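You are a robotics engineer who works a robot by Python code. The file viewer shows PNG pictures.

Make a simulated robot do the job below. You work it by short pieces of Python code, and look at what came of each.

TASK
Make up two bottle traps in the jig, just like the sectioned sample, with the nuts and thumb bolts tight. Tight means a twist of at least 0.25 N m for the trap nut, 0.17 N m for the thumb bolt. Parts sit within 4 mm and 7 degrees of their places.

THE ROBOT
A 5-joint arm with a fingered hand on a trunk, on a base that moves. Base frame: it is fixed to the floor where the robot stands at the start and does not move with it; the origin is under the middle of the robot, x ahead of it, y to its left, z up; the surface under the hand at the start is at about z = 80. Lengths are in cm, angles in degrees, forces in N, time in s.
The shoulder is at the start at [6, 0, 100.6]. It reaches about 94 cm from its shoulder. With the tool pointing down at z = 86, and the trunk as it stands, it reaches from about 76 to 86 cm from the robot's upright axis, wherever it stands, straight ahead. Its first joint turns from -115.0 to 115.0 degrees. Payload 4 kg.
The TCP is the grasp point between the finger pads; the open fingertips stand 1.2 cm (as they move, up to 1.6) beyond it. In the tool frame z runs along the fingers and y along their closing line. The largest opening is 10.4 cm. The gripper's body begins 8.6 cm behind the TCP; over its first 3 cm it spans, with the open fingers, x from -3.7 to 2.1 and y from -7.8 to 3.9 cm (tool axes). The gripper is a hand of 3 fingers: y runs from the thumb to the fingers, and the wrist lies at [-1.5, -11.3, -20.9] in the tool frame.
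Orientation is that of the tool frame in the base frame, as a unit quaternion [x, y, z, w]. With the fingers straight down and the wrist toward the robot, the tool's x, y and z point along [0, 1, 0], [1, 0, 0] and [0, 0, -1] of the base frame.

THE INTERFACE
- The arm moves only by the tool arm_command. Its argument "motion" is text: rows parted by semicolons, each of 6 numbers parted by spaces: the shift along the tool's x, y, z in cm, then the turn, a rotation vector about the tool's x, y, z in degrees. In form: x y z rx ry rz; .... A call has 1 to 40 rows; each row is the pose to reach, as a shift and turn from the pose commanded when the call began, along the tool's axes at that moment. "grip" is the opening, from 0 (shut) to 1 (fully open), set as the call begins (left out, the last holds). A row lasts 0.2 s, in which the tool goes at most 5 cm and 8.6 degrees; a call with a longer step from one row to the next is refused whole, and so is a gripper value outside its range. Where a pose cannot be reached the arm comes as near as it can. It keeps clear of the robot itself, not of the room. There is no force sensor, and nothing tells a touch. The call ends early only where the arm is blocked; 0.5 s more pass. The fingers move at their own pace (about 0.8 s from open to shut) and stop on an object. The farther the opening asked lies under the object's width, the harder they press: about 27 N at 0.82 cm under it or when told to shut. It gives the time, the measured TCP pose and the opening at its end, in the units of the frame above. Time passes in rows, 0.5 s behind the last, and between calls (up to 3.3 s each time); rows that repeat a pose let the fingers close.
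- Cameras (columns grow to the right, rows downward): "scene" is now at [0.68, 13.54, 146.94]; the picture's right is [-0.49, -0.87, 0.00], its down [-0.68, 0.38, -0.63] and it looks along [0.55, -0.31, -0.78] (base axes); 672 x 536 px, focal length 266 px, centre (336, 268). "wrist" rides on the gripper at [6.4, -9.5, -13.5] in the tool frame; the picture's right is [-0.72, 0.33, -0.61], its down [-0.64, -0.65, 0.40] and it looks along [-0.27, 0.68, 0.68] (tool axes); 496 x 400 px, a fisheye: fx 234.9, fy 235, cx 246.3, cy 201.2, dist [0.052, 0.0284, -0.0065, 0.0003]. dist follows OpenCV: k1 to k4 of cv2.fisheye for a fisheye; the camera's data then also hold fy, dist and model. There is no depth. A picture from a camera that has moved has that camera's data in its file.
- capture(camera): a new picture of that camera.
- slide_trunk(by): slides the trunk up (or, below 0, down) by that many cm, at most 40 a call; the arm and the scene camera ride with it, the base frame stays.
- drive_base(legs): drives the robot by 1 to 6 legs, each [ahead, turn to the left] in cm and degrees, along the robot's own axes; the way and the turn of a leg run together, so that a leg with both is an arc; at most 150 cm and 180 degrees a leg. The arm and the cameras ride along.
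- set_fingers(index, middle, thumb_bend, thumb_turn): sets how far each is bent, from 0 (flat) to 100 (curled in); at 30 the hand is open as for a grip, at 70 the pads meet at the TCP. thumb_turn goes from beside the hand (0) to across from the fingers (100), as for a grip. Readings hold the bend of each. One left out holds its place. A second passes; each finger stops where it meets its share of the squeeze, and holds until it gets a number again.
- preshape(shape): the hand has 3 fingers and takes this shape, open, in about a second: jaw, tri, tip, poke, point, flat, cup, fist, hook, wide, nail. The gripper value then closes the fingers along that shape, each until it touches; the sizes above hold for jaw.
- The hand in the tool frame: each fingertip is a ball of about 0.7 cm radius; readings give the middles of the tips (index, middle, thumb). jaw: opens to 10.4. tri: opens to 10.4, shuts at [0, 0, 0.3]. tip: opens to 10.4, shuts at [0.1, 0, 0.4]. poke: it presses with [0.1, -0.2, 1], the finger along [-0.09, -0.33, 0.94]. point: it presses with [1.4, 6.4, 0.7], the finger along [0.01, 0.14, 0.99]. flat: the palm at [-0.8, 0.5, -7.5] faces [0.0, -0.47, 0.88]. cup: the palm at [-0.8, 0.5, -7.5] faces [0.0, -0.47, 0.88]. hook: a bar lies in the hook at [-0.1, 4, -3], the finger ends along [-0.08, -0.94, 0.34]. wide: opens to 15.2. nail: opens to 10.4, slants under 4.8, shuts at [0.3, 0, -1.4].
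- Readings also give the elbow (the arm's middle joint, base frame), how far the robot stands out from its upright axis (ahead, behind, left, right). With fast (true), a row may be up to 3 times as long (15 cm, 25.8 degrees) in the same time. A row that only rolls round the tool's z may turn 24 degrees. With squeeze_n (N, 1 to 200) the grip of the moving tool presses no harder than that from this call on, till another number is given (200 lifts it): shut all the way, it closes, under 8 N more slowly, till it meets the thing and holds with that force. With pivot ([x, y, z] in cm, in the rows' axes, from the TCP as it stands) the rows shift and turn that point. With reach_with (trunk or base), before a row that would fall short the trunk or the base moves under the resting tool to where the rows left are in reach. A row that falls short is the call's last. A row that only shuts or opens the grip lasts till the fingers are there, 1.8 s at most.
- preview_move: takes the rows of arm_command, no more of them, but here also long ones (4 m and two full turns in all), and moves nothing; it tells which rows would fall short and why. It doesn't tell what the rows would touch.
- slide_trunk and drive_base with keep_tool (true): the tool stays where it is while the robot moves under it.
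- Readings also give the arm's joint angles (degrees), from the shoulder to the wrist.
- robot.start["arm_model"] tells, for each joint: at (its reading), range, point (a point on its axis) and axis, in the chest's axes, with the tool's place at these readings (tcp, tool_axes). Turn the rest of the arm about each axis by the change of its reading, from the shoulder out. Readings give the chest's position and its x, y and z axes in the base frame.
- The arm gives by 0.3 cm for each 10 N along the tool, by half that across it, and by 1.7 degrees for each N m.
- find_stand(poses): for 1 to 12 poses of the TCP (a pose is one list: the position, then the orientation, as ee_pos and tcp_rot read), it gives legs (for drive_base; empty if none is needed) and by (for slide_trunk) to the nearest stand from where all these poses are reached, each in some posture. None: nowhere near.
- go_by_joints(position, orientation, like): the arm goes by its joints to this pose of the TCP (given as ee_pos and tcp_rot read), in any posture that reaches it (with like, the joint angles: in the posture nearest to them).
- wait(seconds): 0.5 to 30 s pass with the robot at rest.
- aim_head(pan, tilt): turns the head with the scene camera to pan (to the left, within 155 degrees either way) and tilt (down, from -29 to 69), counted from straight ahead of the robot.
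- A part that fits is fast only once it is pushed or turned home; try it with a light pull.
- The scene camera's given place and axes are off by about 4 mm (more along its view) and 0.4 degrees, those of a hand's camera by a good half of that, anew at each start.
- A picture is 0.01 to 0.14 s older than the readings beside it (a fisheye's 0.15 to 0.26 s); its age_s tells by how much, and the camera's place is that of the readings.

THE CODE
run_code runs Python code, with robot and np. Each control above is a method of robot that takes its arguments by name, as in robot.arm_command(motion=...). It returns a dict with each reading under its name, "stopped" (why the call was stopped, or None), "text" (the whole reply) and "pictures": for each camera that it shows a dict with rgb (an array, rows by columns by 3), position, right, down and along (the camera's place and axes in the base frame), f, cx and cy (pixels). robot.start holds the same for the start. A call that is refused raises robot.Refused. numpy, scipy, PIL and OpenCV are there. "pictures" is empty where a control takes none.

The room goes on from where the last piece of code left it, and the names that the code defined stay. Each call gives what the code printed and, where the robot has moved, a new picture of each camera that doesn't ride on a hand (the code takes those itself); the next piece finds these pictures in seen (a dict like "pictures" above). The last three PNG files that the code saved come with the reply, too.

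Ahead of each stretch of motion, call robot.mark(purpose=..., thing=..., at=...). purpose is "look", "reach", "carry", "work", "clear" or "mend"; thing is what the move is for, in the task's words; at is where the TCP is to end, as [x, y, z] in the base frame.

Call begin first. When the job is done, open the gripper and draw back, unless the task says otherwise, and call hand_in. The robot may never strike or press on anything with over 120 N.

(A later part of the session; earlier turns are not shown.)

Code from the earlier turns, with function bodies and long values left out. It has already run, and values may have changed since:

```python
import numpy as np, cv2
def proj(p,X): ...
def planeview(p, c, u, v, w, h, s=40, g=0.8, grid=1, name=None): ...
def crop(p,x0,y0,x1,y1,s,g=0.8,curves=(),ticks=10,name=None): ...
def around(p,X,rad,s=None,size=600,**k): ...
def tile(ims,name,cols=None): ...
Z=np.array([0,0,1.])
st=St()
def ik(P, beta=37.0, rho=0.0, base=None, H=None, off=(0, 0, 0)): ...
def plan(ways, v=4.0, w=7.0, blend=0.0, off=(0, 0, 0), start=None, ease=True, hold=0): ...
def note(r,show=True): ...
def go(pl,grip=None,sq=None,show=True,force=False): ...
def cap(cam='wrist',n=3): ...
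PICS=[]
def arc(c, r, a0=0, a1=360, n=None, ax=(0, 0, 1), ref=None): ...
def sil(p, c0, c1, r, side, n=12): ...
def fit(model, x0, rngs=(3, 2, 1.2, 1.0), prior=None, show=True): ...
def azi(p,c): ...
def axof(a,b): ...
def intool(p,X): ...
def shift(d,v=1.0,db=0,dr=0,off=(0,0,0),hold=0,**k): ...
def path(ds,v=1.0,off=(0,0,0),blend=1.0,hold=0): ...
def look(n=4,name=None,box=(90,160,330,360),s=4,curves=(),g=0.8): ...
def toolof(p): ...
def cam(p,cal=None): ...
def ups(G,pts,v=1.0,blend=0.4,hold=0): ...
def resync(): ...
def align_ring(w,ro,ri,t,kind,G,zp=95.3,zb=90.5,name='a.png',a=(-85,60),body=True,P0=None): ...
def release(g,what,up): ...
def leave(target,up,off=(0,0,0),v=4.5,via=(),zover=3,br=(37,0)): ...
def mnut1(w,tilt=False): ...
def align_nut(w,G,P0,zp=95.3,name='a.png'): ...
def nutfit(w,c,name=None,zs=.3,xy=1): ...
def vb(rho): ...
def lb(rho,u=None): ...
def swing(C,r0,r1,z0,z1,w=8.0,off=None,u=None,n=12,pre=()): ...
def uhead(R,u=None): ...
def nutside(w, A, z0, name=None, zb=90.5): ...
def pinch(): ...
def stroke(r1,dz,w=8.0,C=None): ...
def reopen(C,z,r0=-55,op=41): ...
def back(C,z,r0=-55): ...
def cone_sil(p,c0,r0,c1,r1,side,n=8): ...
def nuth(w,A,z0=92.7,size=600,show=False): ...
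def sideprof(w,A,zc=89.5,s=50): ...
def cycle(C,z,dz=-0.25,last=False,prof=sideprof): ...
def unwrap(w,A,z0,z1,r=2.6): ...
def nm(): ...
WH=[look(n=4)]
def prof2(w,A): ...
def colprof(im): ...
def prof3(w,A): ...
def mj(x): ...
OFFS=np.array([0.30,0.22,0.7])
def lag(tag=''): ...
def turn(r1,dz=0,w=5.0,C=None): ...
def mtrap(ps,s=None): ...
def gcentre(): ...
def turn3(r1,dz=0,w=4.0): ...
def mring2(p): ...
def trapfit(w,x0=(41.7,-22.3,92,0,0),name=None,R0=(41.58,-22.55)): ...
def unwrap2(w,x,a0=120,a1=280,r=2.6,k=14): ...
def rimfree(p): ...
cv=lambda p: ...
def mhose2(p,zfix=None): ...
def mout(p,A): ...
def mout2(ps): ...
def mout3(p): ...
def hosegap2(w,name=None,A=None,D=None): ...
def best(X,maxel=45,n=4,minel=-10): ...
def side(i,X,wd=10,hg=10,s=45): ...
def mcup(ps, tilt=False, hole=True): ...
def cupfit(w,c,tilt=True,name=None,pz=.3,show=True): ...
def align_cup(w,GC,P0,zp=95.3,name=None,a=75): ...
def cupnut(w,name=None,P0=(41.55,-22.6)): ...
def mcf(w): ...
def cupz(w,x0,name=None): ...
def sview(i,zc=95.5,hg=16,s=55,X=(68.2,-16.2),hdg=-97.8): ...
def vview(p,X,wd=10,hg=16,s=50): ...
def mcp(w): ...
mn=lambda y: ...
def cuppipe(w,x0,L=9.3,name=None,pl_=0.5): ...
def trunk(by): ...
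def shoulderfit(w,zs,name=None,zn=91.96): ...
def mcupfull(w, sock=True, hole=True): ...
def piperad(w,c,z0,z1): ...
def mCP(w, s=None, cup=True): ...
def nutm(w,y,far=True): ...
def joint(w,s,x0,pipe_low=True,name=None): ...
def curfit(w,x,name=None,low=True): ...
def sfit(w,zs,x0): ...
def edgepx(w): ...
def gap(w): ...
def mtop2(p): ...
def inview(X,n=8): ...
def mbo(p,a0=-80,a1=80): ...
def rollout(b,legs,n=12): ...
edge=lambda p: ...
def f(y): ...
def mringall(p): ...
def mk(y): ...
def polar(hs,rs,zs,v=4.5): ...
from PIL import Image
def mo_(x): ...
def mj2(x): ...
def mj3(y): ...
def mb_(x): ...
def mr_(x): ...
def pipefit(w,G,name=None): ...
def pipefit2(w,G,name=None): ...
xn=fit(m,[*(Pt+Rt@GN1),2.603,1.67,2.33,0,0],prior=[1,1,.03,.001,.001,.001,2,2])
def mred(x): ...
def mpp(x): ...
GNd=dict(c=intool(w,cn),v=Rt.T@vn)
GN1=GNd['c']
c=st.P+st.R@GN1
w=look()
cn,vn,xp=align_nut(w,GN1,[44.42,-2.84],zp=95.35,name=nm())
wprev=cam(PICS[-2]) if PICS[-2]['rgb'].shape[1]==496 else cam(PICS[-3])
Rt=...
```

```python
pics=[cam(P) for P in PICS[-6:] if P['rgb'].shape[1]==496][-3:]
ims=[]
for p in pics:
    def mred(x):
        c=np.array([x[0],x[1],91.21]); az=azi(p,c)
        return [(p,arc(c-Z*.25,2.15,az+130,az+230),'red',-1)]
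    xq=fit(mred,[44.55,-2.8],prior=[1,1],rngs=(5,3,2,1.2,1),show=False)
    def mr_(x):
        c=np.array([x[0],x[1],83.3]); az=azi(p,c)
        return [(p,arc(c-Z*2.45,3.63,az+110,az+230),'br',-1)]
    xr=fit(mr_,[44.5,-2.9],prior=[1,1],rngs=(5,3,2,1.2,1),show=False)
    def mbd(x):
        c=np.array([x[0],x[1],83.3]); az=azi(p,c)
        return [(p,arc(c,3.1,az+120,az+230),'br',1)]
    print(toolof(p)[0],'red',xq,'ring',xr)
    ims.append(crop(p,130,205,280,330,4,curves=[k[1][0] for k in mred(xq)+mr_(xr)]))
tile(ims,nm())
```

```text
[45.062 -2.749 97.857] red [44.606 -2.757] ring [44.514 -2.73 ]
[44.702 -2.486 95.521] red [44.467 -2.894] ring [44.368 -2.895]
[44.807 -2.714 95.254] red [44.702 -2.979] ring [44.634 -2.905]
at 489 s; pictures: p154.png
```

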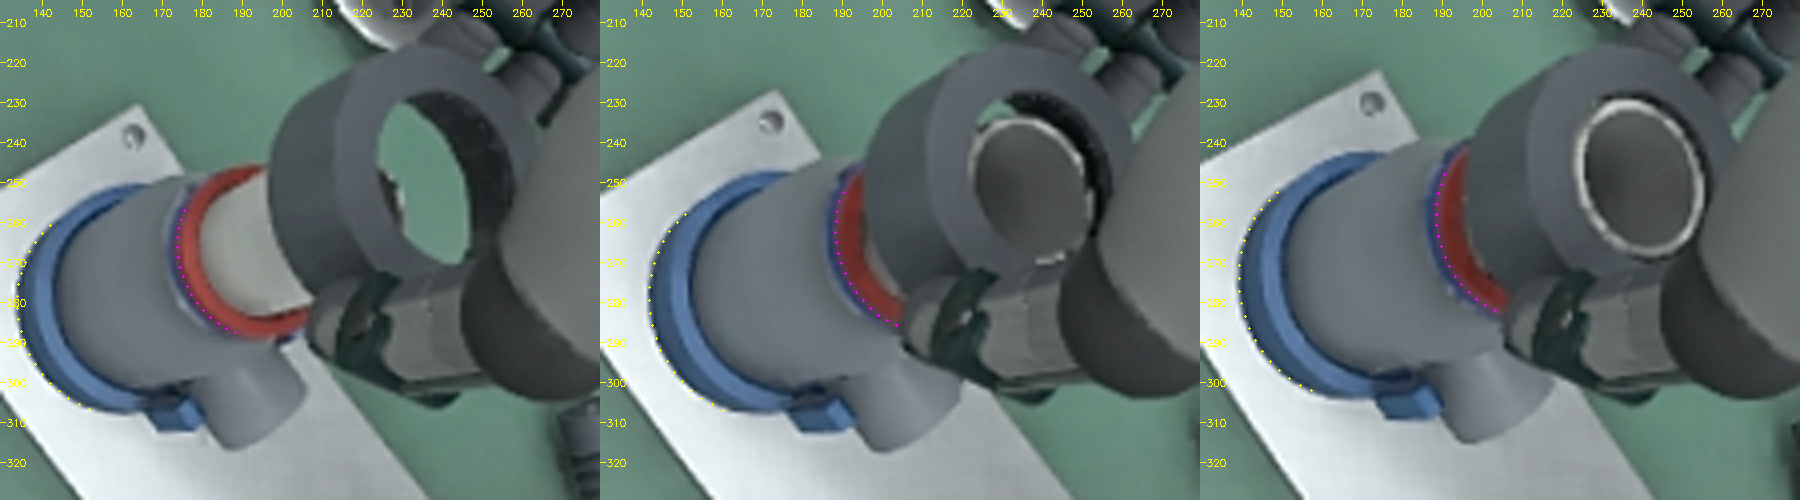

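```python
go(path([(0.24,-0.12,-0.02,0.4),(0.24,-0.12,-0.7,0.4)],off=GN1,blend=0.1)); lag()
w=look(name=nm(),box=(185,210,275,300),s=8)
def mp(y): return [(w,arc(y[:3],1.371,n=40),'L',1),(w,arc(y[:3],1.555,n=40),'L',-1)]
y=fit(mp,[44.7,-2.9,95.35],prior=[1,1,1]); print(intool(w,y),GN1)
```

```text
t 490.0 stopped None ee [44.85, -2.75, 94.44] err [-0.2   0.03 -0.  ] rot err [ 0.  -0.1 -0.1] w 4.44 bend [55.0, 56.0, 53.0, 100.0] q [ -2.4  14.  135.3  -6.2  -3.2] H 112.14
 dq [ 0.03 -0.22  0.04  0.01 -0.12] dP [-0.2   0.03 -0.  ] tips [0.52, 2.72, 0.4] [-0.14, -3.43, 0.3] w 4.44
tool [45.02 -2.74 94.47] minus cmd [-0.03  0.04  0.03] [-0.01 -0.11  0.06] tips [[0.52, 2.72, 0.4], [-1.14, 2.59, 0.3], [-0.14, -3.43, 0.3]]
fit [45.032 -3.005 95.121] sd [0.056 0.016 0.067] n 49 med 0.17 per curve [(26, 40), (20, 40)]
[-0.278 -0.054 -0.639] [-0.049 -0.366 -0.599]
at 490 s; pictures: scene, p155.png
```

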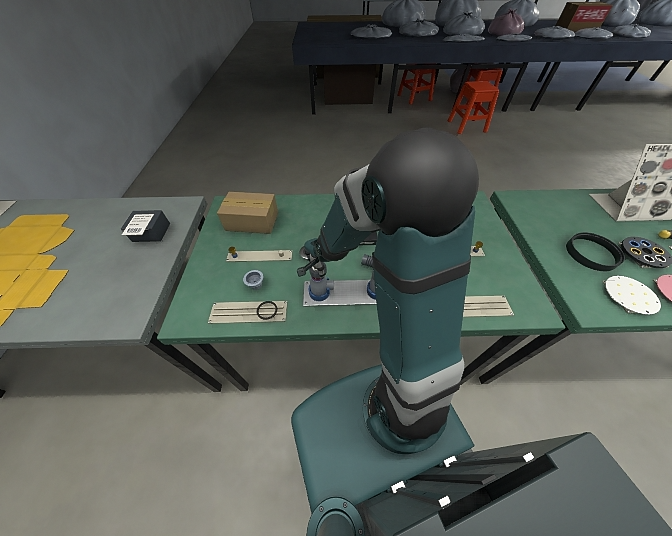

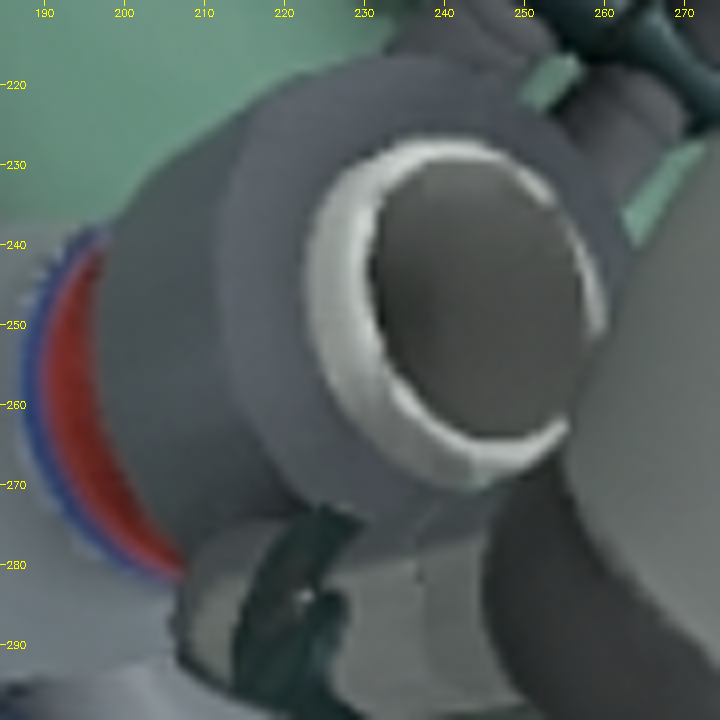

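```python
go(path([(0.03,-0.02,-1.5,1.0),(0.03,-0.02,-2.33,0.5)],off=GN1,blend=0.1)); lag()
w=look(name=nm(),box=(150,200,290,320),s=5)
Pt,Rt=toolof(w)
xn=nutfit(w,Pt+Rt@GN1,name=nm(),zs=.05); print(intool(w,xn[:3]))
```

```text
t 491.3 stopped None ee [45.05, -2.91, 92.21] err [-0.03 -0.1   0.1 ] rot err [ 0.   0.  -0.1] w 4.43 bend [55.0, 56.0, 51.0, 100.0] q [ -2.3  17.8 135.4  -9.9  -3.2] H 112.14
 dq [ 0.1  -0.29 -0.1   0.42 -0.12] dP [-0.03 -0.1   0.1 ] tips [0.52, 2.72, 0.4] [0.14, -3.45, 0.35] w 4.43
tool [45.09 -2.82 92.22] minus cmd [ 0.01 -0.02  0.11] [-0.06  0.04  0.04] tips [[0.52, 2.72, 0.4], [-1.14, 2.59, 0.3], [0.14, -3.45, 0.35]]
fit [44.869 -2.989 92.619  0.322 -0.18 ] sd [0.062 0.017 0.096 0.362 0.376] n 61 med 0.17 per curve [(17, 21), (8, 18), (14, 23), (11, 12), (6, 7)]
[-0.114 -0.259 -0.394]
at 491 s; pictures: scene, p156.png, p157.png
```

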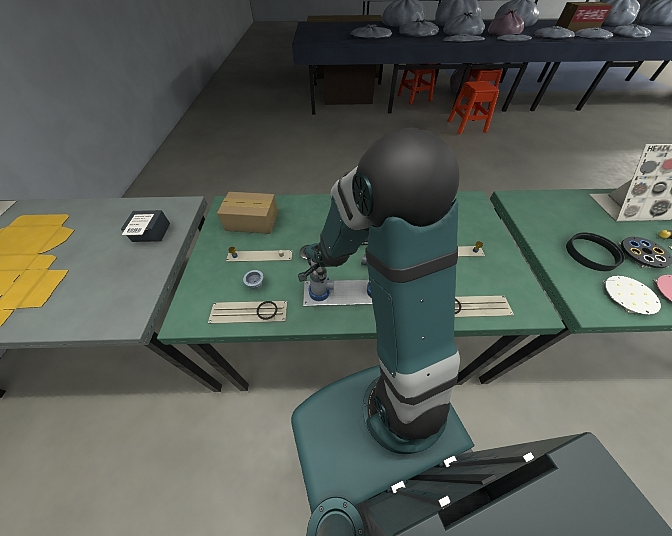

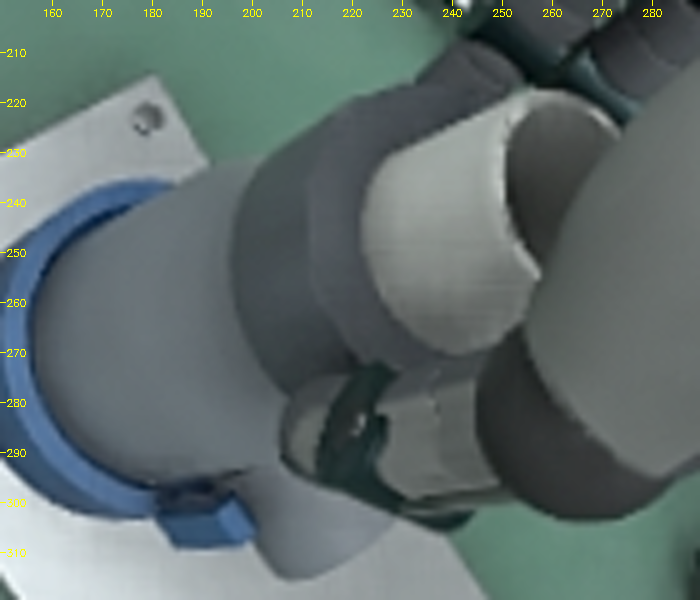

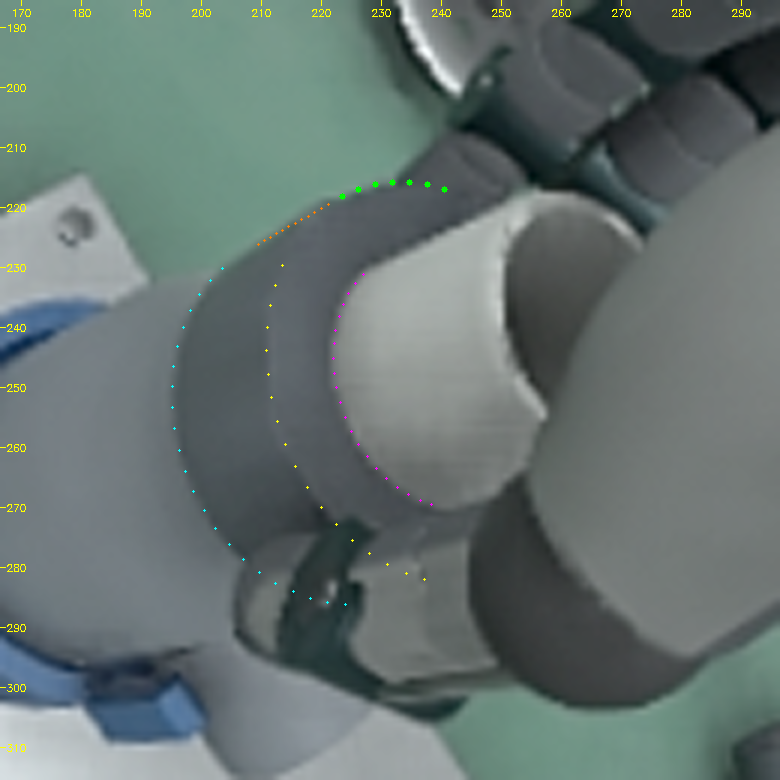

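```python
def mjr(p):
    def m(x):
        c=np.array([x[0],x[1],83.3]); az=azi(p,c)
        return [(p,arc(c-Z*2.45,3.63,az+110,az+230),'br',-1),(p,arc(c,3.1,az+110,az+240),'br',1)]
    return m
xr=fit(mjr(w),[44.6,-2.9],prior=[1,1],rngs=(5,3,2,1.2,1))
xt=fit(mtrap([w]),[44.75,-2.9,92.8,0,0],prior=[1,1,.02,3,3],rngs=(5,3,2,1.2,1)); v=axof(xt[3],xt[4])[:,2]; print(v,xt[:3]-v*9.5)
print(Pt+Rt@GN1, st.P+st.R@GN1)
for rho in (-55,-30,0,30,55):
    k=ik(np.array([44.6,-2.9,91.6]),lb(rho),rho,off=OFFS); print(rho,round(lb(rho),1),k['ok'],k['q'].round(0),round(uhead(k['R'])))
```

```text
fit [44.603 -2.777] sd [0.004 0.006] n 43 med 0.1 per curve [(20, 20), (21, 21)]
fit [44.745 -2.945 92.795  0.793 -3.19 ] sd [0.027 0.017 0.032 0.282 0.608] n 73 med 0.31 per curve [(17, 21), (9, 18), (14, 23), (12, 12), (7, 12), (9, 12), (0, 12), (0, 12)]
[-0.056 -0.014  0.998] [45.274 -2.813 83.311]
[44.748 -2.946 92.822] [44.737 -2.928 92.715]
-55 58.8 False [ -7.  23. 149. -51. -55.] 61
-30 44.2 True [ -5.  17. 141. -23. -30.] 43
0 38.2 True [ -2.  17. 138. -13.   0.] 17
30 40.3 True [  0.  17. 142. -19.  30.] -8
55 49.5 False [  1.  22. 148. -40.  55.] -27
at 491 s; pictures: none, as the robot has not moved
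```

```python
for H in (116,120,124,128,135):
    print(H,[ik(np.array([44.6,-2.9,91.6]),lb(rho),rho,off=OFFS,H=H)['q'].round(0)[1:4] for rho in (-55,0,55)],[ik(np.array([41.6,-22.55,99.7]),lb(rho),rho,off=OFFS,H=H)['q'].round(0)[1:4] for rho in (-55,0,55)])
```

```text
116 [array([ 32., 148., -59.]), array([ 24., 138., -20.]), array([ 31., 147., -47.])] [array([ 10., 156., -45.]), array([  5., 143.,  -7.]), array([  9., 155., -33.])]
120 [array([ 41., 145., -65.]), array([ 32., 137., -26.]), array([ 40., 144., -54.])] [array([ 20., 155., -55.]), array([ 13., 144., -15.]), array([ 19., 154., -43.])]
124 [array([ 50., 141., -70.]), array([ 39., 135., -32.]), array([ 49., 141., -59.])] [array([ 31., 153., -64.]), array([ 21., 144., -23.]), array([ 30., 153., -52.])]
128 [array([ 59., 137., -74.]), array([ 47., 132., -37.]), array([ 57., 136., -63.])] [array([ 42., 150., -71.]), array([ 29., 143., -30.]), array([ 40., 150., -59.])]
135 [array([ 72., 128., -78.]), array([ 60., 125., -43.]), array([ 71., 128., -68.])] [array([ 58., 143., -80.]), array([ 44., 138., -41.]), array([ 56., 143., -68.])]
at 491 s; pictures: none, as the robot has not moved
```

```python
robot.mark(purpose='work',thing='trap nut',at=[44.8,-2.8,92.0])
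OG=GN1+np.array([0,0,1.0]); c=st.P+st.R@OG; NC=(c[0]-0.05,c[1]+0.05); print(NC)
turn3(16,dz=-0.12,w=5)
go(shift((0,0,0)),grip=1.0,sq=10,show=False)
trunk(10)
NC=(44.66,-2.85); z=91.65
c=st.P+st.R@OFFS
pl=plan([(NC[0],NC[1],97.5,lb(-10),-10,3),(NC[0],NC[1],94,lb(-35),-35,3),(NC[0],NC[1],z,lb(-55),-55,2)],off=OFFS,w=8,blend=1.5)
print(len(pl),[k['q'].round(0) for k in pl][-1]); go(pl)
w=look(name=nm(),box=(100,150,330,380),s=3)
```

```text
(np.float64(44.68978194610469), np.float64(-2.9103680172299407))
rho 16 dq [-0.1  -0.38 -0.06  0.43 -0.2 ] dP [-0.08 -0.01  0.08] tips [0.52, 2.72, 0.4] [-0.07, -3.53, 0.25] w 4.44
[[0.52, 2.72, 0.4], [-1.14, 2.59, 0.3], [-0.07, -3.53, 0.25]]
t 500.1 stopped None ee [44.91, -2.87, 102.06] err [-0.15  0.07  0.06] rot err [-0.1 -0.2  0.2] w 9.85 bend [30.0, 30.0, 34.0, 97.0] q [ -0.8  17.7 137.6 -13.5  15.9] H 121.81
H 112.14 -> 121.81
12 [ -7.  45. 143. -68. -55.]
t 502.7 stopped None ee [44.22, -2.93, 92.42] err [-0.06  0.01  0.08] rot err [-0. -0. -0.] w 9.82 bend [30.0, 30.0, 34.0, 97.0] q [ -6.9  45.4 143.3 -67.5 -55. ] H 121.81
tool [44.26 -2.89 92.43] minus cmd [-0.01  0.05  0.09] [-0.09 -0.06  0.01] tips [[0.54, 5.79, 0.24], [-1.17, 5.89, 0.38], [-0.05, -5.93, 0.21]]
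at 503 s; pictures: scene, p158.png
```

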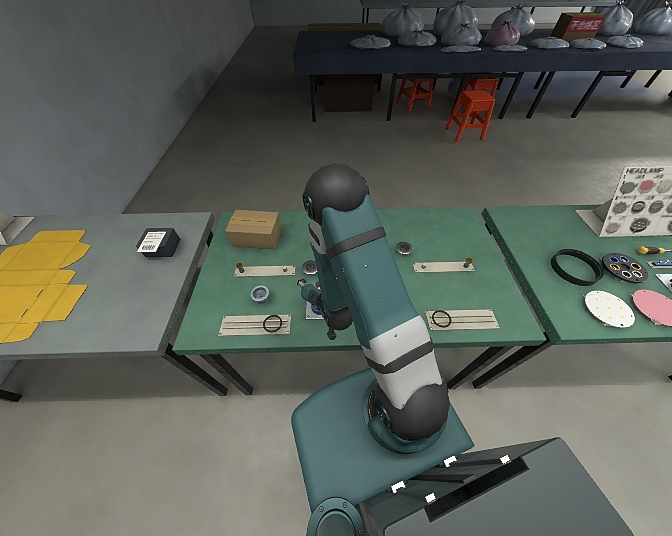

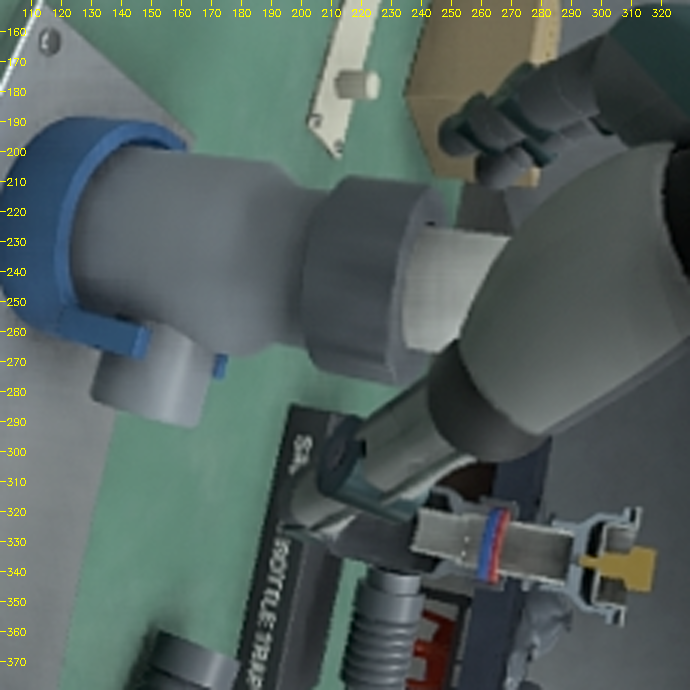

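```python
print(w['position'])
def sidefit(w,x0,name=None):
    def m(x):
        c=np.array(x[:3]); v=axof(x[3],x[4])[:,2]; az=azi(w,c); o=[]
        o+=[(w,sil(w,c-v*.4,c-v*2,2.603,k,8),'rgb',0) for k in (1,-1)]
        o+=[(w,arc(c,2.603,az+120,az+240,ax=v),'L',-1),(w,arc(c,1.62,az+120,az+240,ax=v),'L',-1),(w,arc(c-v*2.33,2.603,az+115,az+245,ax=v),'L',1)]
        b=c+v*(x[5]-c[2])
        o+=[(w,sil(w,b-v*2.7,b-v*6,2.78,1,8),'rgb',0),(w,sil(w,b-v*2.7,b-v*3.3,2.78,-1,4),'rgb',0)]
        o+=[(w,sil(w,c+v*1,c+v*1.9,1.555,1,6),'rgb',0)]
        return o
    x=fit(m,[*x0,0,0,90.5],prior=[1,1,1,3,3,.001],rngs=(5,3,2,1.2,1))
    if name: around(w,x[:3]-Z*3,7,size=900,name=name,curves=[k[1][0] for k in m(x)],g=0.7)
    return x
xs=sidefit(w,[44.66,-2.85,92.7],nm()); print(intool(w,xs[:3]-Z*1.1),OFFS)
HIST=[prof3(w,NC)]; Image.fromarray(HIST[0].astype(np.uint8)).save(nm())
```

```text
[26.546 -3.757 96.971]
fit [44.215 -2.783 92.654 -0.486 -1.035 90.5  ] sd [0.042 0.007 0.021 0.118 0.39  0.001] n 76 med 0.16 per curve [(8, 8), (7, 8), (18, 20), (18, 20), (7, 21), (8, 8), (4, 4), (0, 6)]
[ 0.687 -0.003  0.553] [0.3  0.22 0.7 ]
prof [91.77 87.1   4.67  3.18]
at 503 s; pictures: p159.png, p160.png
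```

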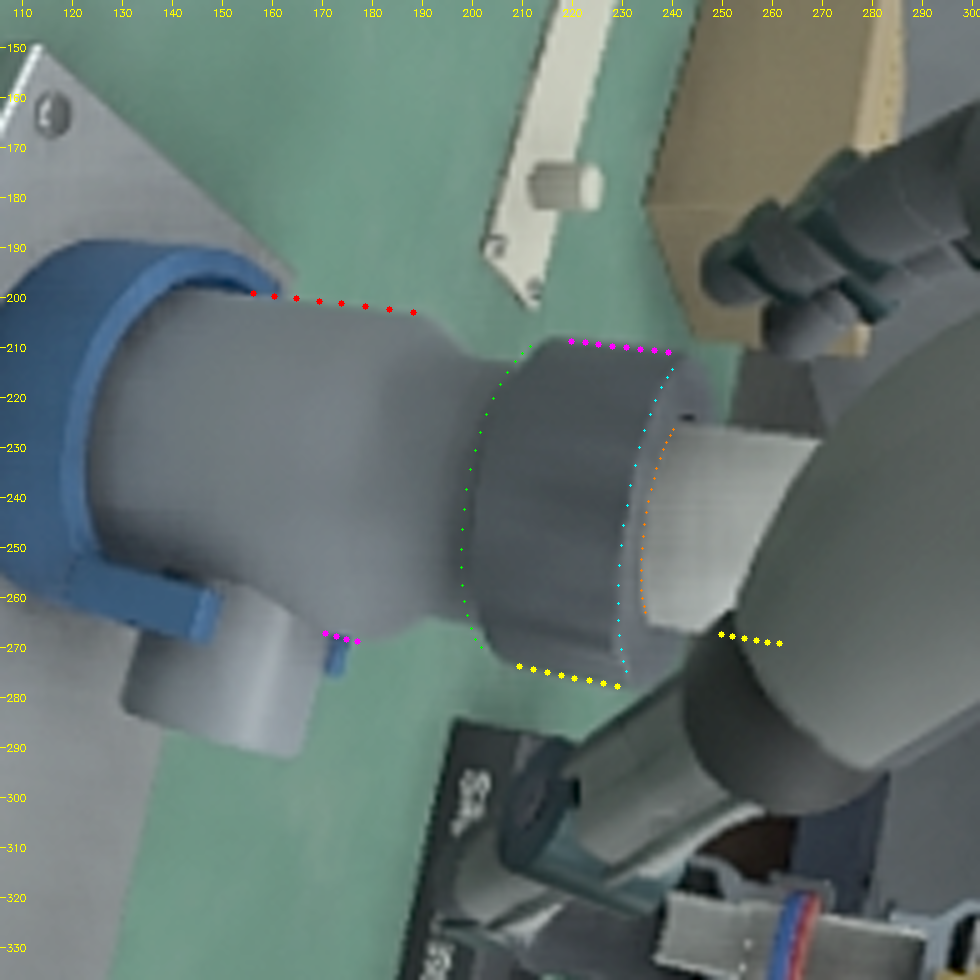

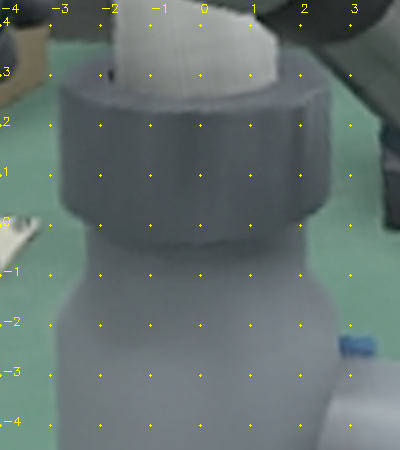

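```python
NC=(44.6,-2.83); z=91.6
for i in range(2):
    z-=0.055
    ok=cycle(NC,z,prof=prof3)
    print('cycle',i,ok,st.r['t'])
    if not ok: break
w=cam(PICS[-1]); xs=sidefit(w,[44.4,-2.8,92.6])
tile(HIST[-3:],nm())
```

```text
shut [0.92, 3.59, 0.8] [0.3, -2.78, 0.72]
t 508.1 stopped None ee [43.72, -3.13, 91.59] err [-0.06  0.05  0.2 ] rot err [ 0.1  0.3 -0.2] w 4.73 bend [44.0, 30.0, 32.0, 98.0] q [  1.   44.8 142.5 -56.4  55.2] H 121.82
turned 88.1 pinch z 91.41 tips [[0.82, 3.72, 0.75], [-1.17, 5.89, 0.38], [0.44, -2.47, 0.65]]
tool [43.83 -3.12 91.58] minus cmd [0.05 0.06 0.19] [ 0.15  0.2  -0.13] tips [[0.82, 3.72, 0.75], [-1.17, 5.89, 0.38], [0.44, -2.47, 0.65]]
tool [43.74 -3.07 91.46] minus cmd [-0.04  0.11  0.07] [0.04 0.32 0.05] tips [[0.6, 5.18, 0.56], [-1.17, 5.89, 0.38], [-0.17, -5.91, 0.14]]
twist held -0.13 free 0.05
tool [44.14 -2.83 92.29] minus cmd [-0.07  0.08  0.06] [-0.01  0.02 -0.05] tips [[0.54, 5.42, 0.31], [-1.17, 5.89, 0.38], [-0.2, -6.08, 0.05]]
prof [91.87 87.13  4.74  3.12]
cycle 0 True 513.3
shut [0.81, 3.37, 0.75] [0.16, -3.1, 0.59]
t 518.6 stopped None ee [43.89, -3.27, 91.56] err [-0.01  0.15  0.15] rot err [-0.  -0.2  0.1] w 4.78 bend [46.0, 30.0, 35.0, 100.0] q [  1.2  45.1 142.7 -57.3  55. ] H 121.81
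turned 88.1 pinch z 91.43 tips [[0.95, 3.35, 0.7], [-1.17, 5.89, 0.38], [0.12, -2.76, 0.61]]
tool [43.89 -3.31 91.56] minus cmd [-0.01  0.11  0.15] [-0.02 -0.06  0.16] tips [[0.95, 3.35, 0.7], [-1.17, 5.89, 0.38], [0.12, -2.76, 0.61]]
tool [43.89 -3.36 91.54] minus cmd [-0.01  0.06  0.13] [-0.05 -0.06  0.15] tips [[0.65, 5.17, 0.46], [-1.17, 5.89, 0.38], [-0.44, -5.92, 0.1]]
twist held 0.16 free 0.15
tool [44.17 -2.82 92.29] minus cmd [-0.05  0.09  0.12] [-0.09 -0.13  0.04] tips [[0.6, 5.69, 0.38], [-1.17, 5.89, 0.38], [-0.37, -6.12, 0.07]]
prof [91.89 87.22  4.67  3.05]
cycle 1 True 523.7
<string>:23: RuntimeWarning: invalid value encountered in sqrt
fit [43.926 -2.757 93.012  0.899 -6.795 90.5  ] sd [0.064 0.009 0.042 0.2   0.971 0.001] n 81 med 0.25 per curve [(8, 8), (8, 8), (17, 20), (16, 20), (13, 21), (8, 8), (4, 4), (1, 6)]
at 524 s; pictures: scene, p161.png
```

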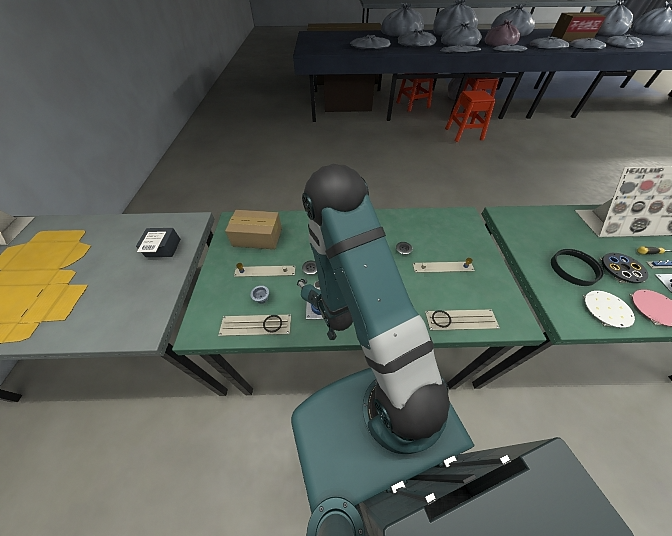

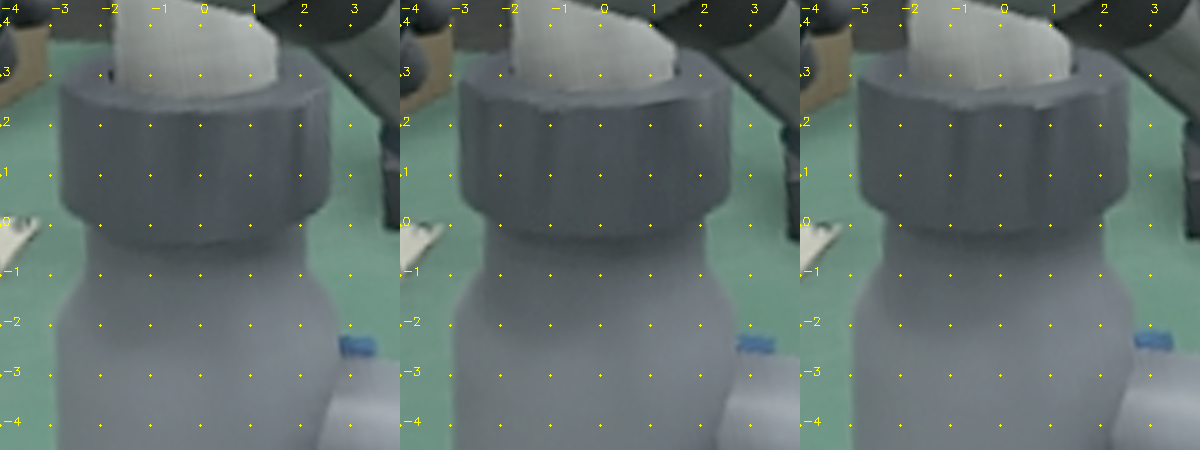

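```python
ws=WH[-3:]
ims=[]
for p in ws:
    d=np.r_[NC,89.5]-p['position']; d[2]=0; d/=np.linalg.norm(d); u=np.cross(d,Z)
    ims.append(planeview(p,[NC[0],NC[1],90],u,Z,7,8,s=90,g=0.6))
    print(p['position'])
    _=sideprof(p,NC)
tile(ims,nm())
```

```text
[26.546 -3.757 96.971]
xb -2.84 shoulder 88.33 nut corner 1.39 (89.72) lower edge 0.42 hole edge 3.46
[26.433 -3.702 96.858]
xb -2.93 shoulder 88.43 nut corner 1.44 (89.87) lower edge 0.42 hole edge 3.44
[26.442 -3.712 96.813]
xb -2.95 shoulder 88.54 nut corner 1.37 (89.91) lower edge 0.41 hole edge 3.35
at 524 s; pictures: p162.png
```

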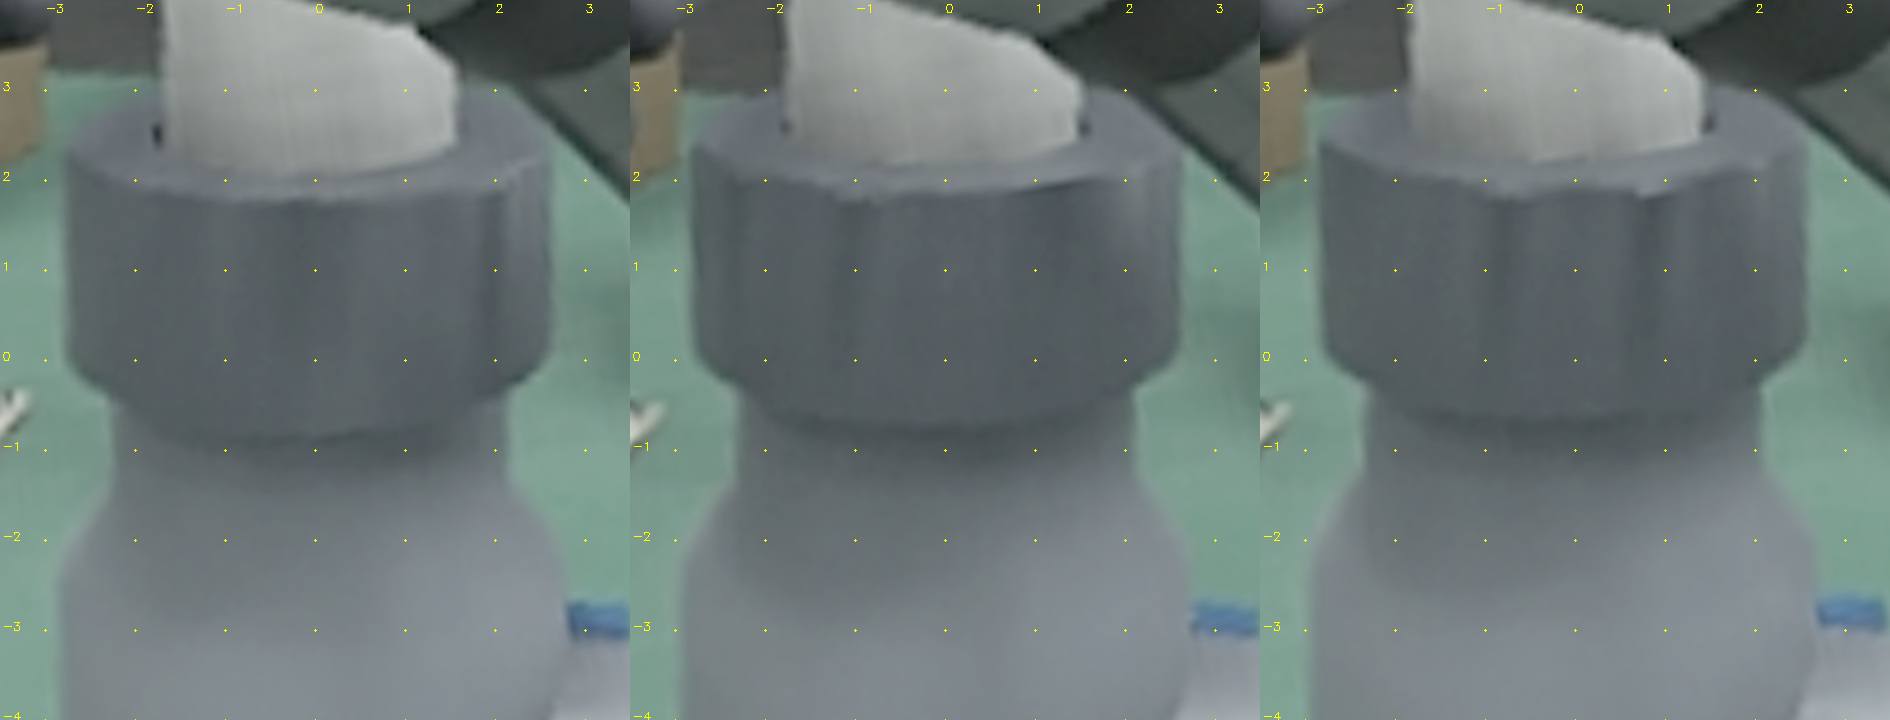

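```python
def prof4(w,A):
    WH.append(w); return sideprof(w,A)
for i in range(4):
    z-=0.06
    ok=cycle(NC,z,prof=prof4)
    print('cycle',i,ok,st.r['t'])
    if not ok: break
tile(HIST[-4:],nm(),cols=4)
```

```text
shut [0.87, 3.7, 0.69] [0.05, -2.58, 0.67]
t 529.3 stopped None ee [43.72, -2.76, 91.6] err [-0.08  0.09  0.14] rot err [-0.  -0.1 -0. ] w 4.8 bend [45.0, 30.0, 35.0, 100.0] q [  0.5  44.3 142.3 -55.   55. ] H 121.82
turned 88.0 pinch z 91.42 tips [[0.87, 3.7, 0.69], [-1.17, 5.89, 0.38], [-0.12, -2.53, 0.6]]
tool [43.82 -2.77 91.58] minus cmd [0.01 0.09 0.12] [ 0.04 -0.12  0.05] tips [[0.87, 3.7, 0.69], [-1.17, 5.89, 0.38], [-0.12, -2.53, 0.6]]
tool [43.8  -2.76 91.54] minus cmd [-0.    0.09  0.08] [ 0.03 -0.1   0.05] tips [[0.55, 4.92, 0.46], [-1.17, 5.89, 0.38], [-0.46, -5.63, 0.21]]
twist held 0.05 free 0.05
tool [44.16 -2.79 92.16] minus cmd [-0.06  0.13  0.04] [-0.03  0.09  0.05] tips [[0.6, 5.92, 0.29], [-1.17, 5.89, 0.38], [-0.47, -5.97, 0.07]]
xb -2.84 shoulder 88.56 nut corner 1.21 (89.77) lower edge 0.27 hole edge 3.25
cycle 0 True 534.3
shut [0.97, 3.62, 0.8] [-0.16, -2.68, 0.69]
t 539.8 stopped None ee [43.88, -3.01, 91.56] err [-0.03  0.    0.09] rot err [ 0.3 -0.3 -0.1] w 4.73 bend [44.0, 30.0, 32.0, 100.0] q [  0.8  44.  142.2 -54.1  55.3] H 121.81
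turned 87.6 pinch z 91.34 tips [[0.97, 3.62, 0.8], [-1.17, 5.89, 0.38], [-0.12, -2.51, 0.64]]
tool [43.9  -2.95 91.59] minus cmd [-0.01  0.06  0.12] [ 0.33 -0.24 -0.12] tips [[0.97, 3.62, 0.8], [-1.17, 5.89, 0.38], [-0.12, -2.51, 0.64]]
tool [43.86 -2.96 91.44] minus cmd [-0.05  0.06 -0.03] [ 0.22 -0.07 -0.11] tips [[0.63, 5.3, 0.44], [-1.17, 5.89, 0.38], [-0.53, -5.76, 0.15]]
twist held -0.12 free -0.11
tool [44.3  -2.87 92.14] minus cmd [0.08 0.05 0.08] [0.03 0.02 0.01] tips [[0.53, 5.82, 0.32], [-1.17, 5.89, 0.38], [-0.61, -6.05, 0.11]]
xb -2.95 shoulder 88.64 nut corner 1.23 (89.88) lower edge 0.25 hole edge 3.27
cycle 1 True 544.9
shut [0.89, 3.81, 0.65] [-0.23, -2.61, 0.56]
t 550.1 stopped None ee [43.78, -2.81, 91.59] err [-0.12 -0.11  0.07] rot err [ 0.  0. -0.] w 4.79 bend [44.0, 30.0, 35.0, 100.0] q [  0.3  43.8 142.  -53.4  55.1] H 121.82
turned 87.4 pinch z 91.45 tips [[0.89, 3.81, 0.65], [-1.17, 5.89, 0.38], [-0.32, -2.38, 0.64]]
tool [43.84 -2.69 91.57] minus cmd [-0.06  0.01  0.06] [0.04 0.03 0.06] tips [[0.89, 3.81, 0.65], [-1.17, 5.89, 0.38], [-0.32, -2.38, 0.64]]
tool [43.93 -2.64 91.51] minus cmd [ 0.03  0.06 -0.01] [ 0.04  0.06 -0.01] tips [[0.89, 4.48, 0.69], [-1.17, 5.89, 0.38], [-0.39, -3.83, 0.65]]
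twist held 0.06 free -0.01
NOT OPEN [[0.89, 4.48, 0.69], [-1.17, 5.89, 0.38], [-0.39, -3.83, 0.65]]
cycle 2 False 551.4
at 551 s; pictures: scene, p163.png
```

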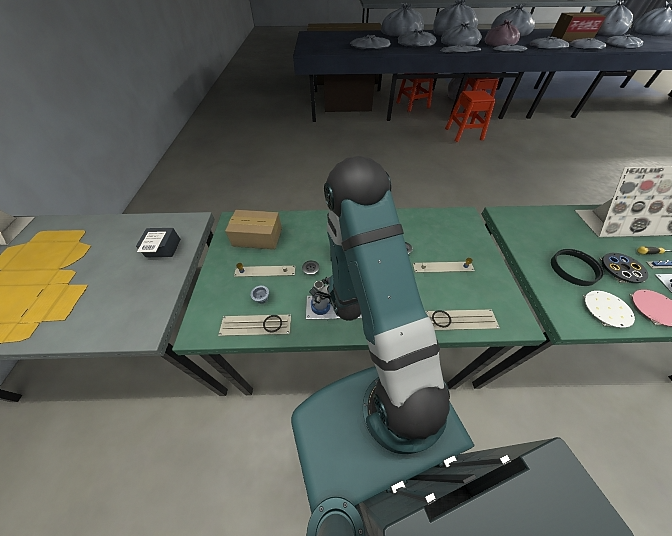

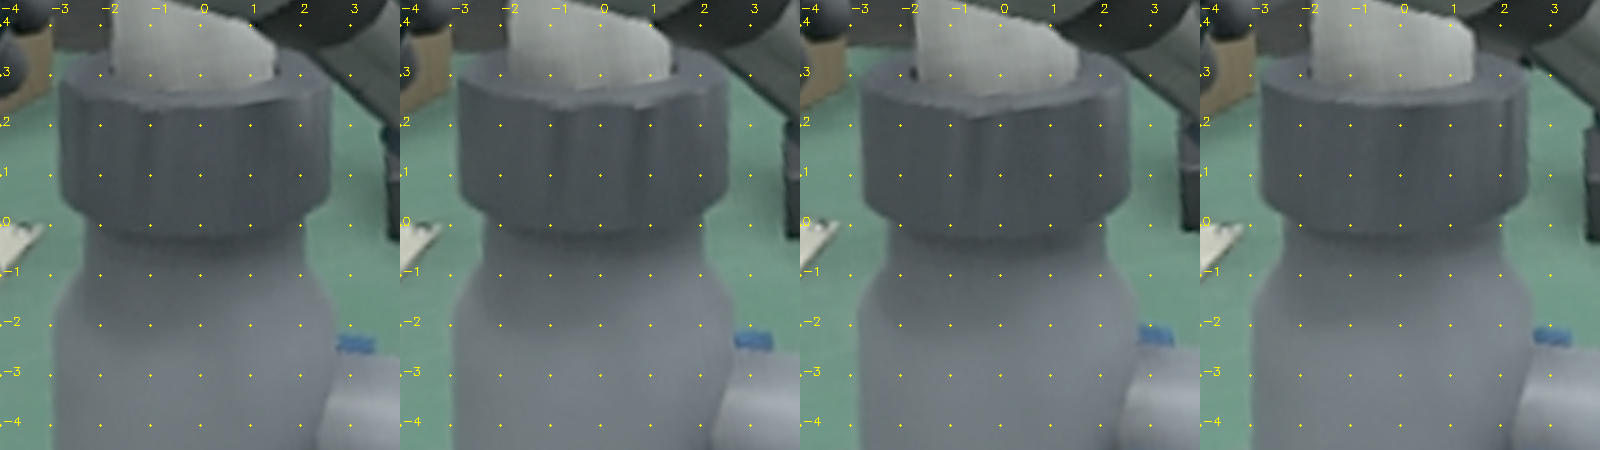

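```python
def isopen(r): return r['fingertips'][0][1]>4.3 and r['fingertips'][2][1]<-4.2
r=robot.capture(camera='wrist'); print(r.get('fingertips'), r.get('t'))
def cycle2(C,z,dz=-0.2,last=False,prof=prof4):
    r=robot.set_fingers(index=70,thumb_bend=70); note(r,False); print('shut',r['fingertips'][0],r['fingertips'][2],r['gripper_width'])
    if abs(pinch()[0][1]-OFFS[1])>0.55: print('OFF CENTRE'); return False
    w0=r['gripper_width']
    stroke(55,dz); lag(); w1=st.r['gripper_width']
    r=robot.set_fingers(index=30,thumb_bend=28); note(r,False)
    if not isopen(r):
        r=robot.wait(seconds=0.5); note(r,False)
        if not isopen(r): print('NOT OPEN',r['fingertips']); return False
    if last or w1<w0-0.35: print('slipped?'); return False
    back(C,z); w3=look(n=3); HIST.append(prof(w3,C)); return True
```

```text
None None
at 551 s; pictures: none, as the robot has not moved
```

```python
w=cam(cap(n=2)); 
tile([crop(cam(PICS[-2]),120,150,340,370,3),crop(w,120,150,340,370,3)],nm())
```

```text
at 551 s; pictures: p164.png
```

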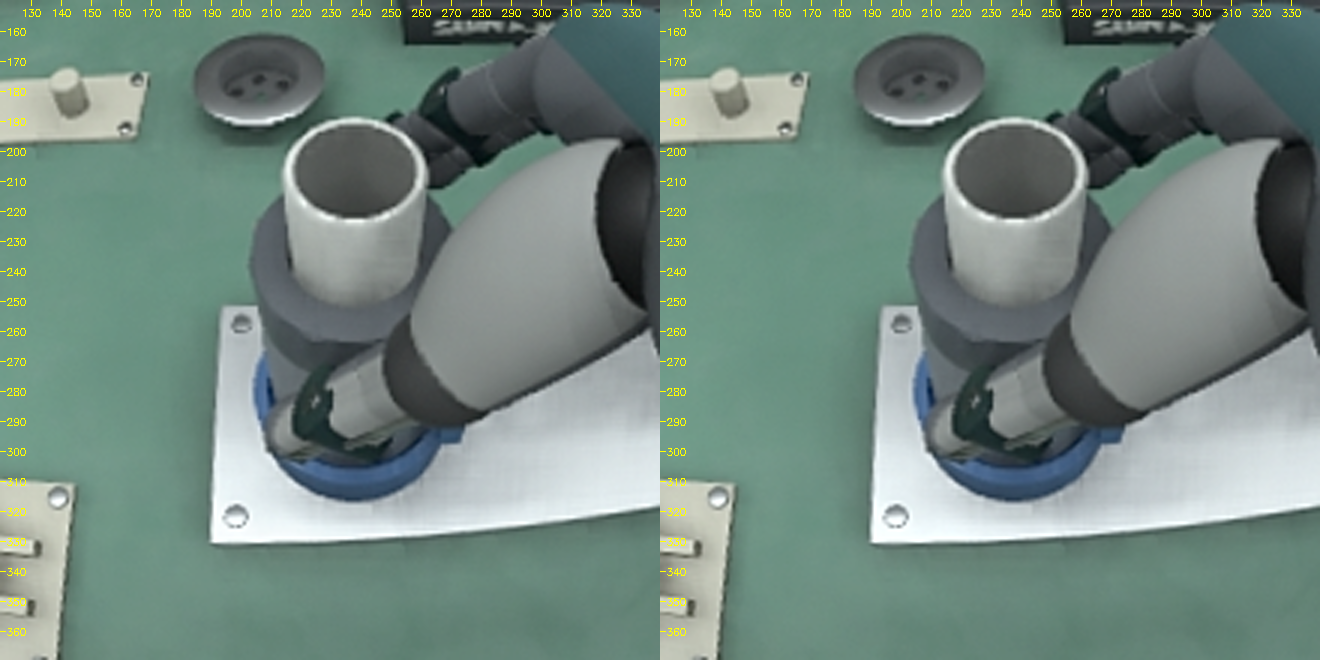

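```python
NC=(44.66,-2.72)
back(NC,z); w3=look(n=3); HIST.append(prof4(w3,NC))
for i in range(4):
    z-=0.06
    ok=cycle2(NC,z)
    print('cycle',i,ok,st.r['t'])
    if not ok: break
tile(HIST[-4:],nm(),cols=4)
```

```text
tool [44.3  -2.8  92.14] minus cmd [0.02 0.01 0.15] [-0.04 -0.02 -0.04] tips [[0.67, 5.72, 0.25], [-1.17, 5.89, 0.38], [-0.73, -6.05, 0.09]]
xb -2.70 shoulder 88.56 nut corner 1.13 (89.69) lower edge 0.17 hole edge 3.13
shut [0.98, 3.63, 0.73] [-0.37, -2.64, 0.7] 4.9
t 560.7 stopped None ee [44.07, -2.83, 91.67] err [ 0.   -0.01  0.12] rot err [-0.1 -0.1  0.1] w 4.72 bend [45.0, 30.0, 32.0, 100.0] q [  0.6  43.2 141.6 -51.3  54.8] H 121.82
turned 87.9 pinch z 91.32 tips [[0.98, 3.63, 0.73], [-1.17, 5.89, 0.38], [-0.26, -2.52, 0.73]]
 dq [ 0.03 -0.06  0.05  0.06 -0.2 ] dP [ 0.   -0.01  0.12] tips [0.98, 3.63, 0.73] [-0.26, -2.52, 0.73] w 4.72
tool [44.34 -2.73 91.95] minus cmd [0.06 0.08 0.02] [ 0.02  0.26 -0.06] tips [[0.61, 5.79, 0.32], [-1.17, 5.89, 0.38], [-0.72, -6.05, 0.05]]
xb -2.73 shoulder 88.53 nut corner 1.03 (89.56) lower edge 0.30 hole edge 2.94
cycle 0 True 565.6
shut [0.87, 3.67, 0.82] [-0.3, -2.81, 0.63] 4.99
t 570.9 stopped None ee [44.04, -2.9, 91.65] err [-0.06  0.01  0.16] rot err [ 0.1  0.  -0.1] w 4.74 bend [45.0, 30.0, 34.0, 100.0] q [  0.6  44.  141.9 -53.8  55. ] H 121.81
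turned 87.2 pinch z 91.26 tips [[0.87, 3.67, 0.82], [-1.17, 5.89, 0.38], [-0.27, -2.63, 0.69]]
 dq [-0.1  -0.23  0.1   0.13  0.  ] dP [-0.06  0.01  0.16] tips [0.87, 3.67, 0.82] [-0.27, -2.63, 0.69] w 4.74
tool [44.22 -2.71 91.89] minus cmd [-0.06  0.09  0.01] [-0.08 -0.18  0.09] tips [[0.56, 5.88, 0.31], [-1.17, 5.89, 0.38], [-0.61, -6.08, 0.17]]
xb -2.83 shoulder 88.42 nut corner 1.05 (89.48) lower edge 0.29 hole edge 3.07
cycle 1 True 576.0
shut [0.91, 3.59, 0.7] [-0.31, -2.87, 0.6] 4.94
t 581.2 stopped None ee [43.94, -2.89, 91.58] err [-0.15  0.06  0.18] rot err [-0.1 -0.1  0. ] w 4.81 bend [45.0, 30.0, 35.0, 100.0] q [  0.6  43.9 141.7 -53.   55. ] H 121.81
turned 87.8 pinch z 91.24 tips [[0.92, 3.45, 0.64], [-1.17, 5.89, 0.38], [-0.28, -2.67, 0.68]]
 dq [-0.14 -0.18  0.05  0.08  0.  ] dP [-0.15  0.06  0.18] tips [0.92, 3.45, 0.64] [-0.28, -2.67, 0.68] w 4.81
tool [44.3  -2.74 91.87] minus cmd [0.02 0.07 0.05] [-0.17  0.12  0.04] tips [[0.55, 5.65, 0.3], [-1.17, 5.89, 0.38], [-0.59, -5.94, 0.1]]
xb -2.71 shoulder 88.48 nut corner 0.93 (89.42) lower edge 0.23 hole edge 2.99
cycle 2 True 586.2
shut [0.91, 3.63, 0.73] [-0.24, -2.87, 0.66] 4.96
t 591.6 stopped None ee [43.96, -3.0, 91.38] err [-0.1  -0.03  0.08] rot err [-0.1  0.   0. ] w 4.71 bend [45.0, 30.0, 32.0, 100.0] q [  0.8  44.2 141.7 -53.4  55. ] H 121.82
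turned 88.0 pinch z 91.12 tips [[0.91, 3.63, 0.73], [-1.17, 5.89, 0.38], [-0.31, -2.48, 0.74]]
 dq [ 0.04 -0.19  0.07  0.09  0.  ] dP [-0.1  -0.03  0.08] tips [0.91, 3.63, 0.73] [-0.31, -2.48, 0.74] w 4.71
tool [44.22 -2.71 91.76] minus cmd [-0.05  0.1   0.  ] [-0.26  0.    0.19] tips [[0.61, 5.67, 0.24], [-1.17, 5.89, 0.38], [-0.76, -5.92, 0.12]]
xb -2.79 shoulder 88.27 nut corner 1.06 (89.33) lower edge 1.34 hole edge 3.06
cycle 3 True 596.7
at 597 s; pictures: scene, p165.png
```

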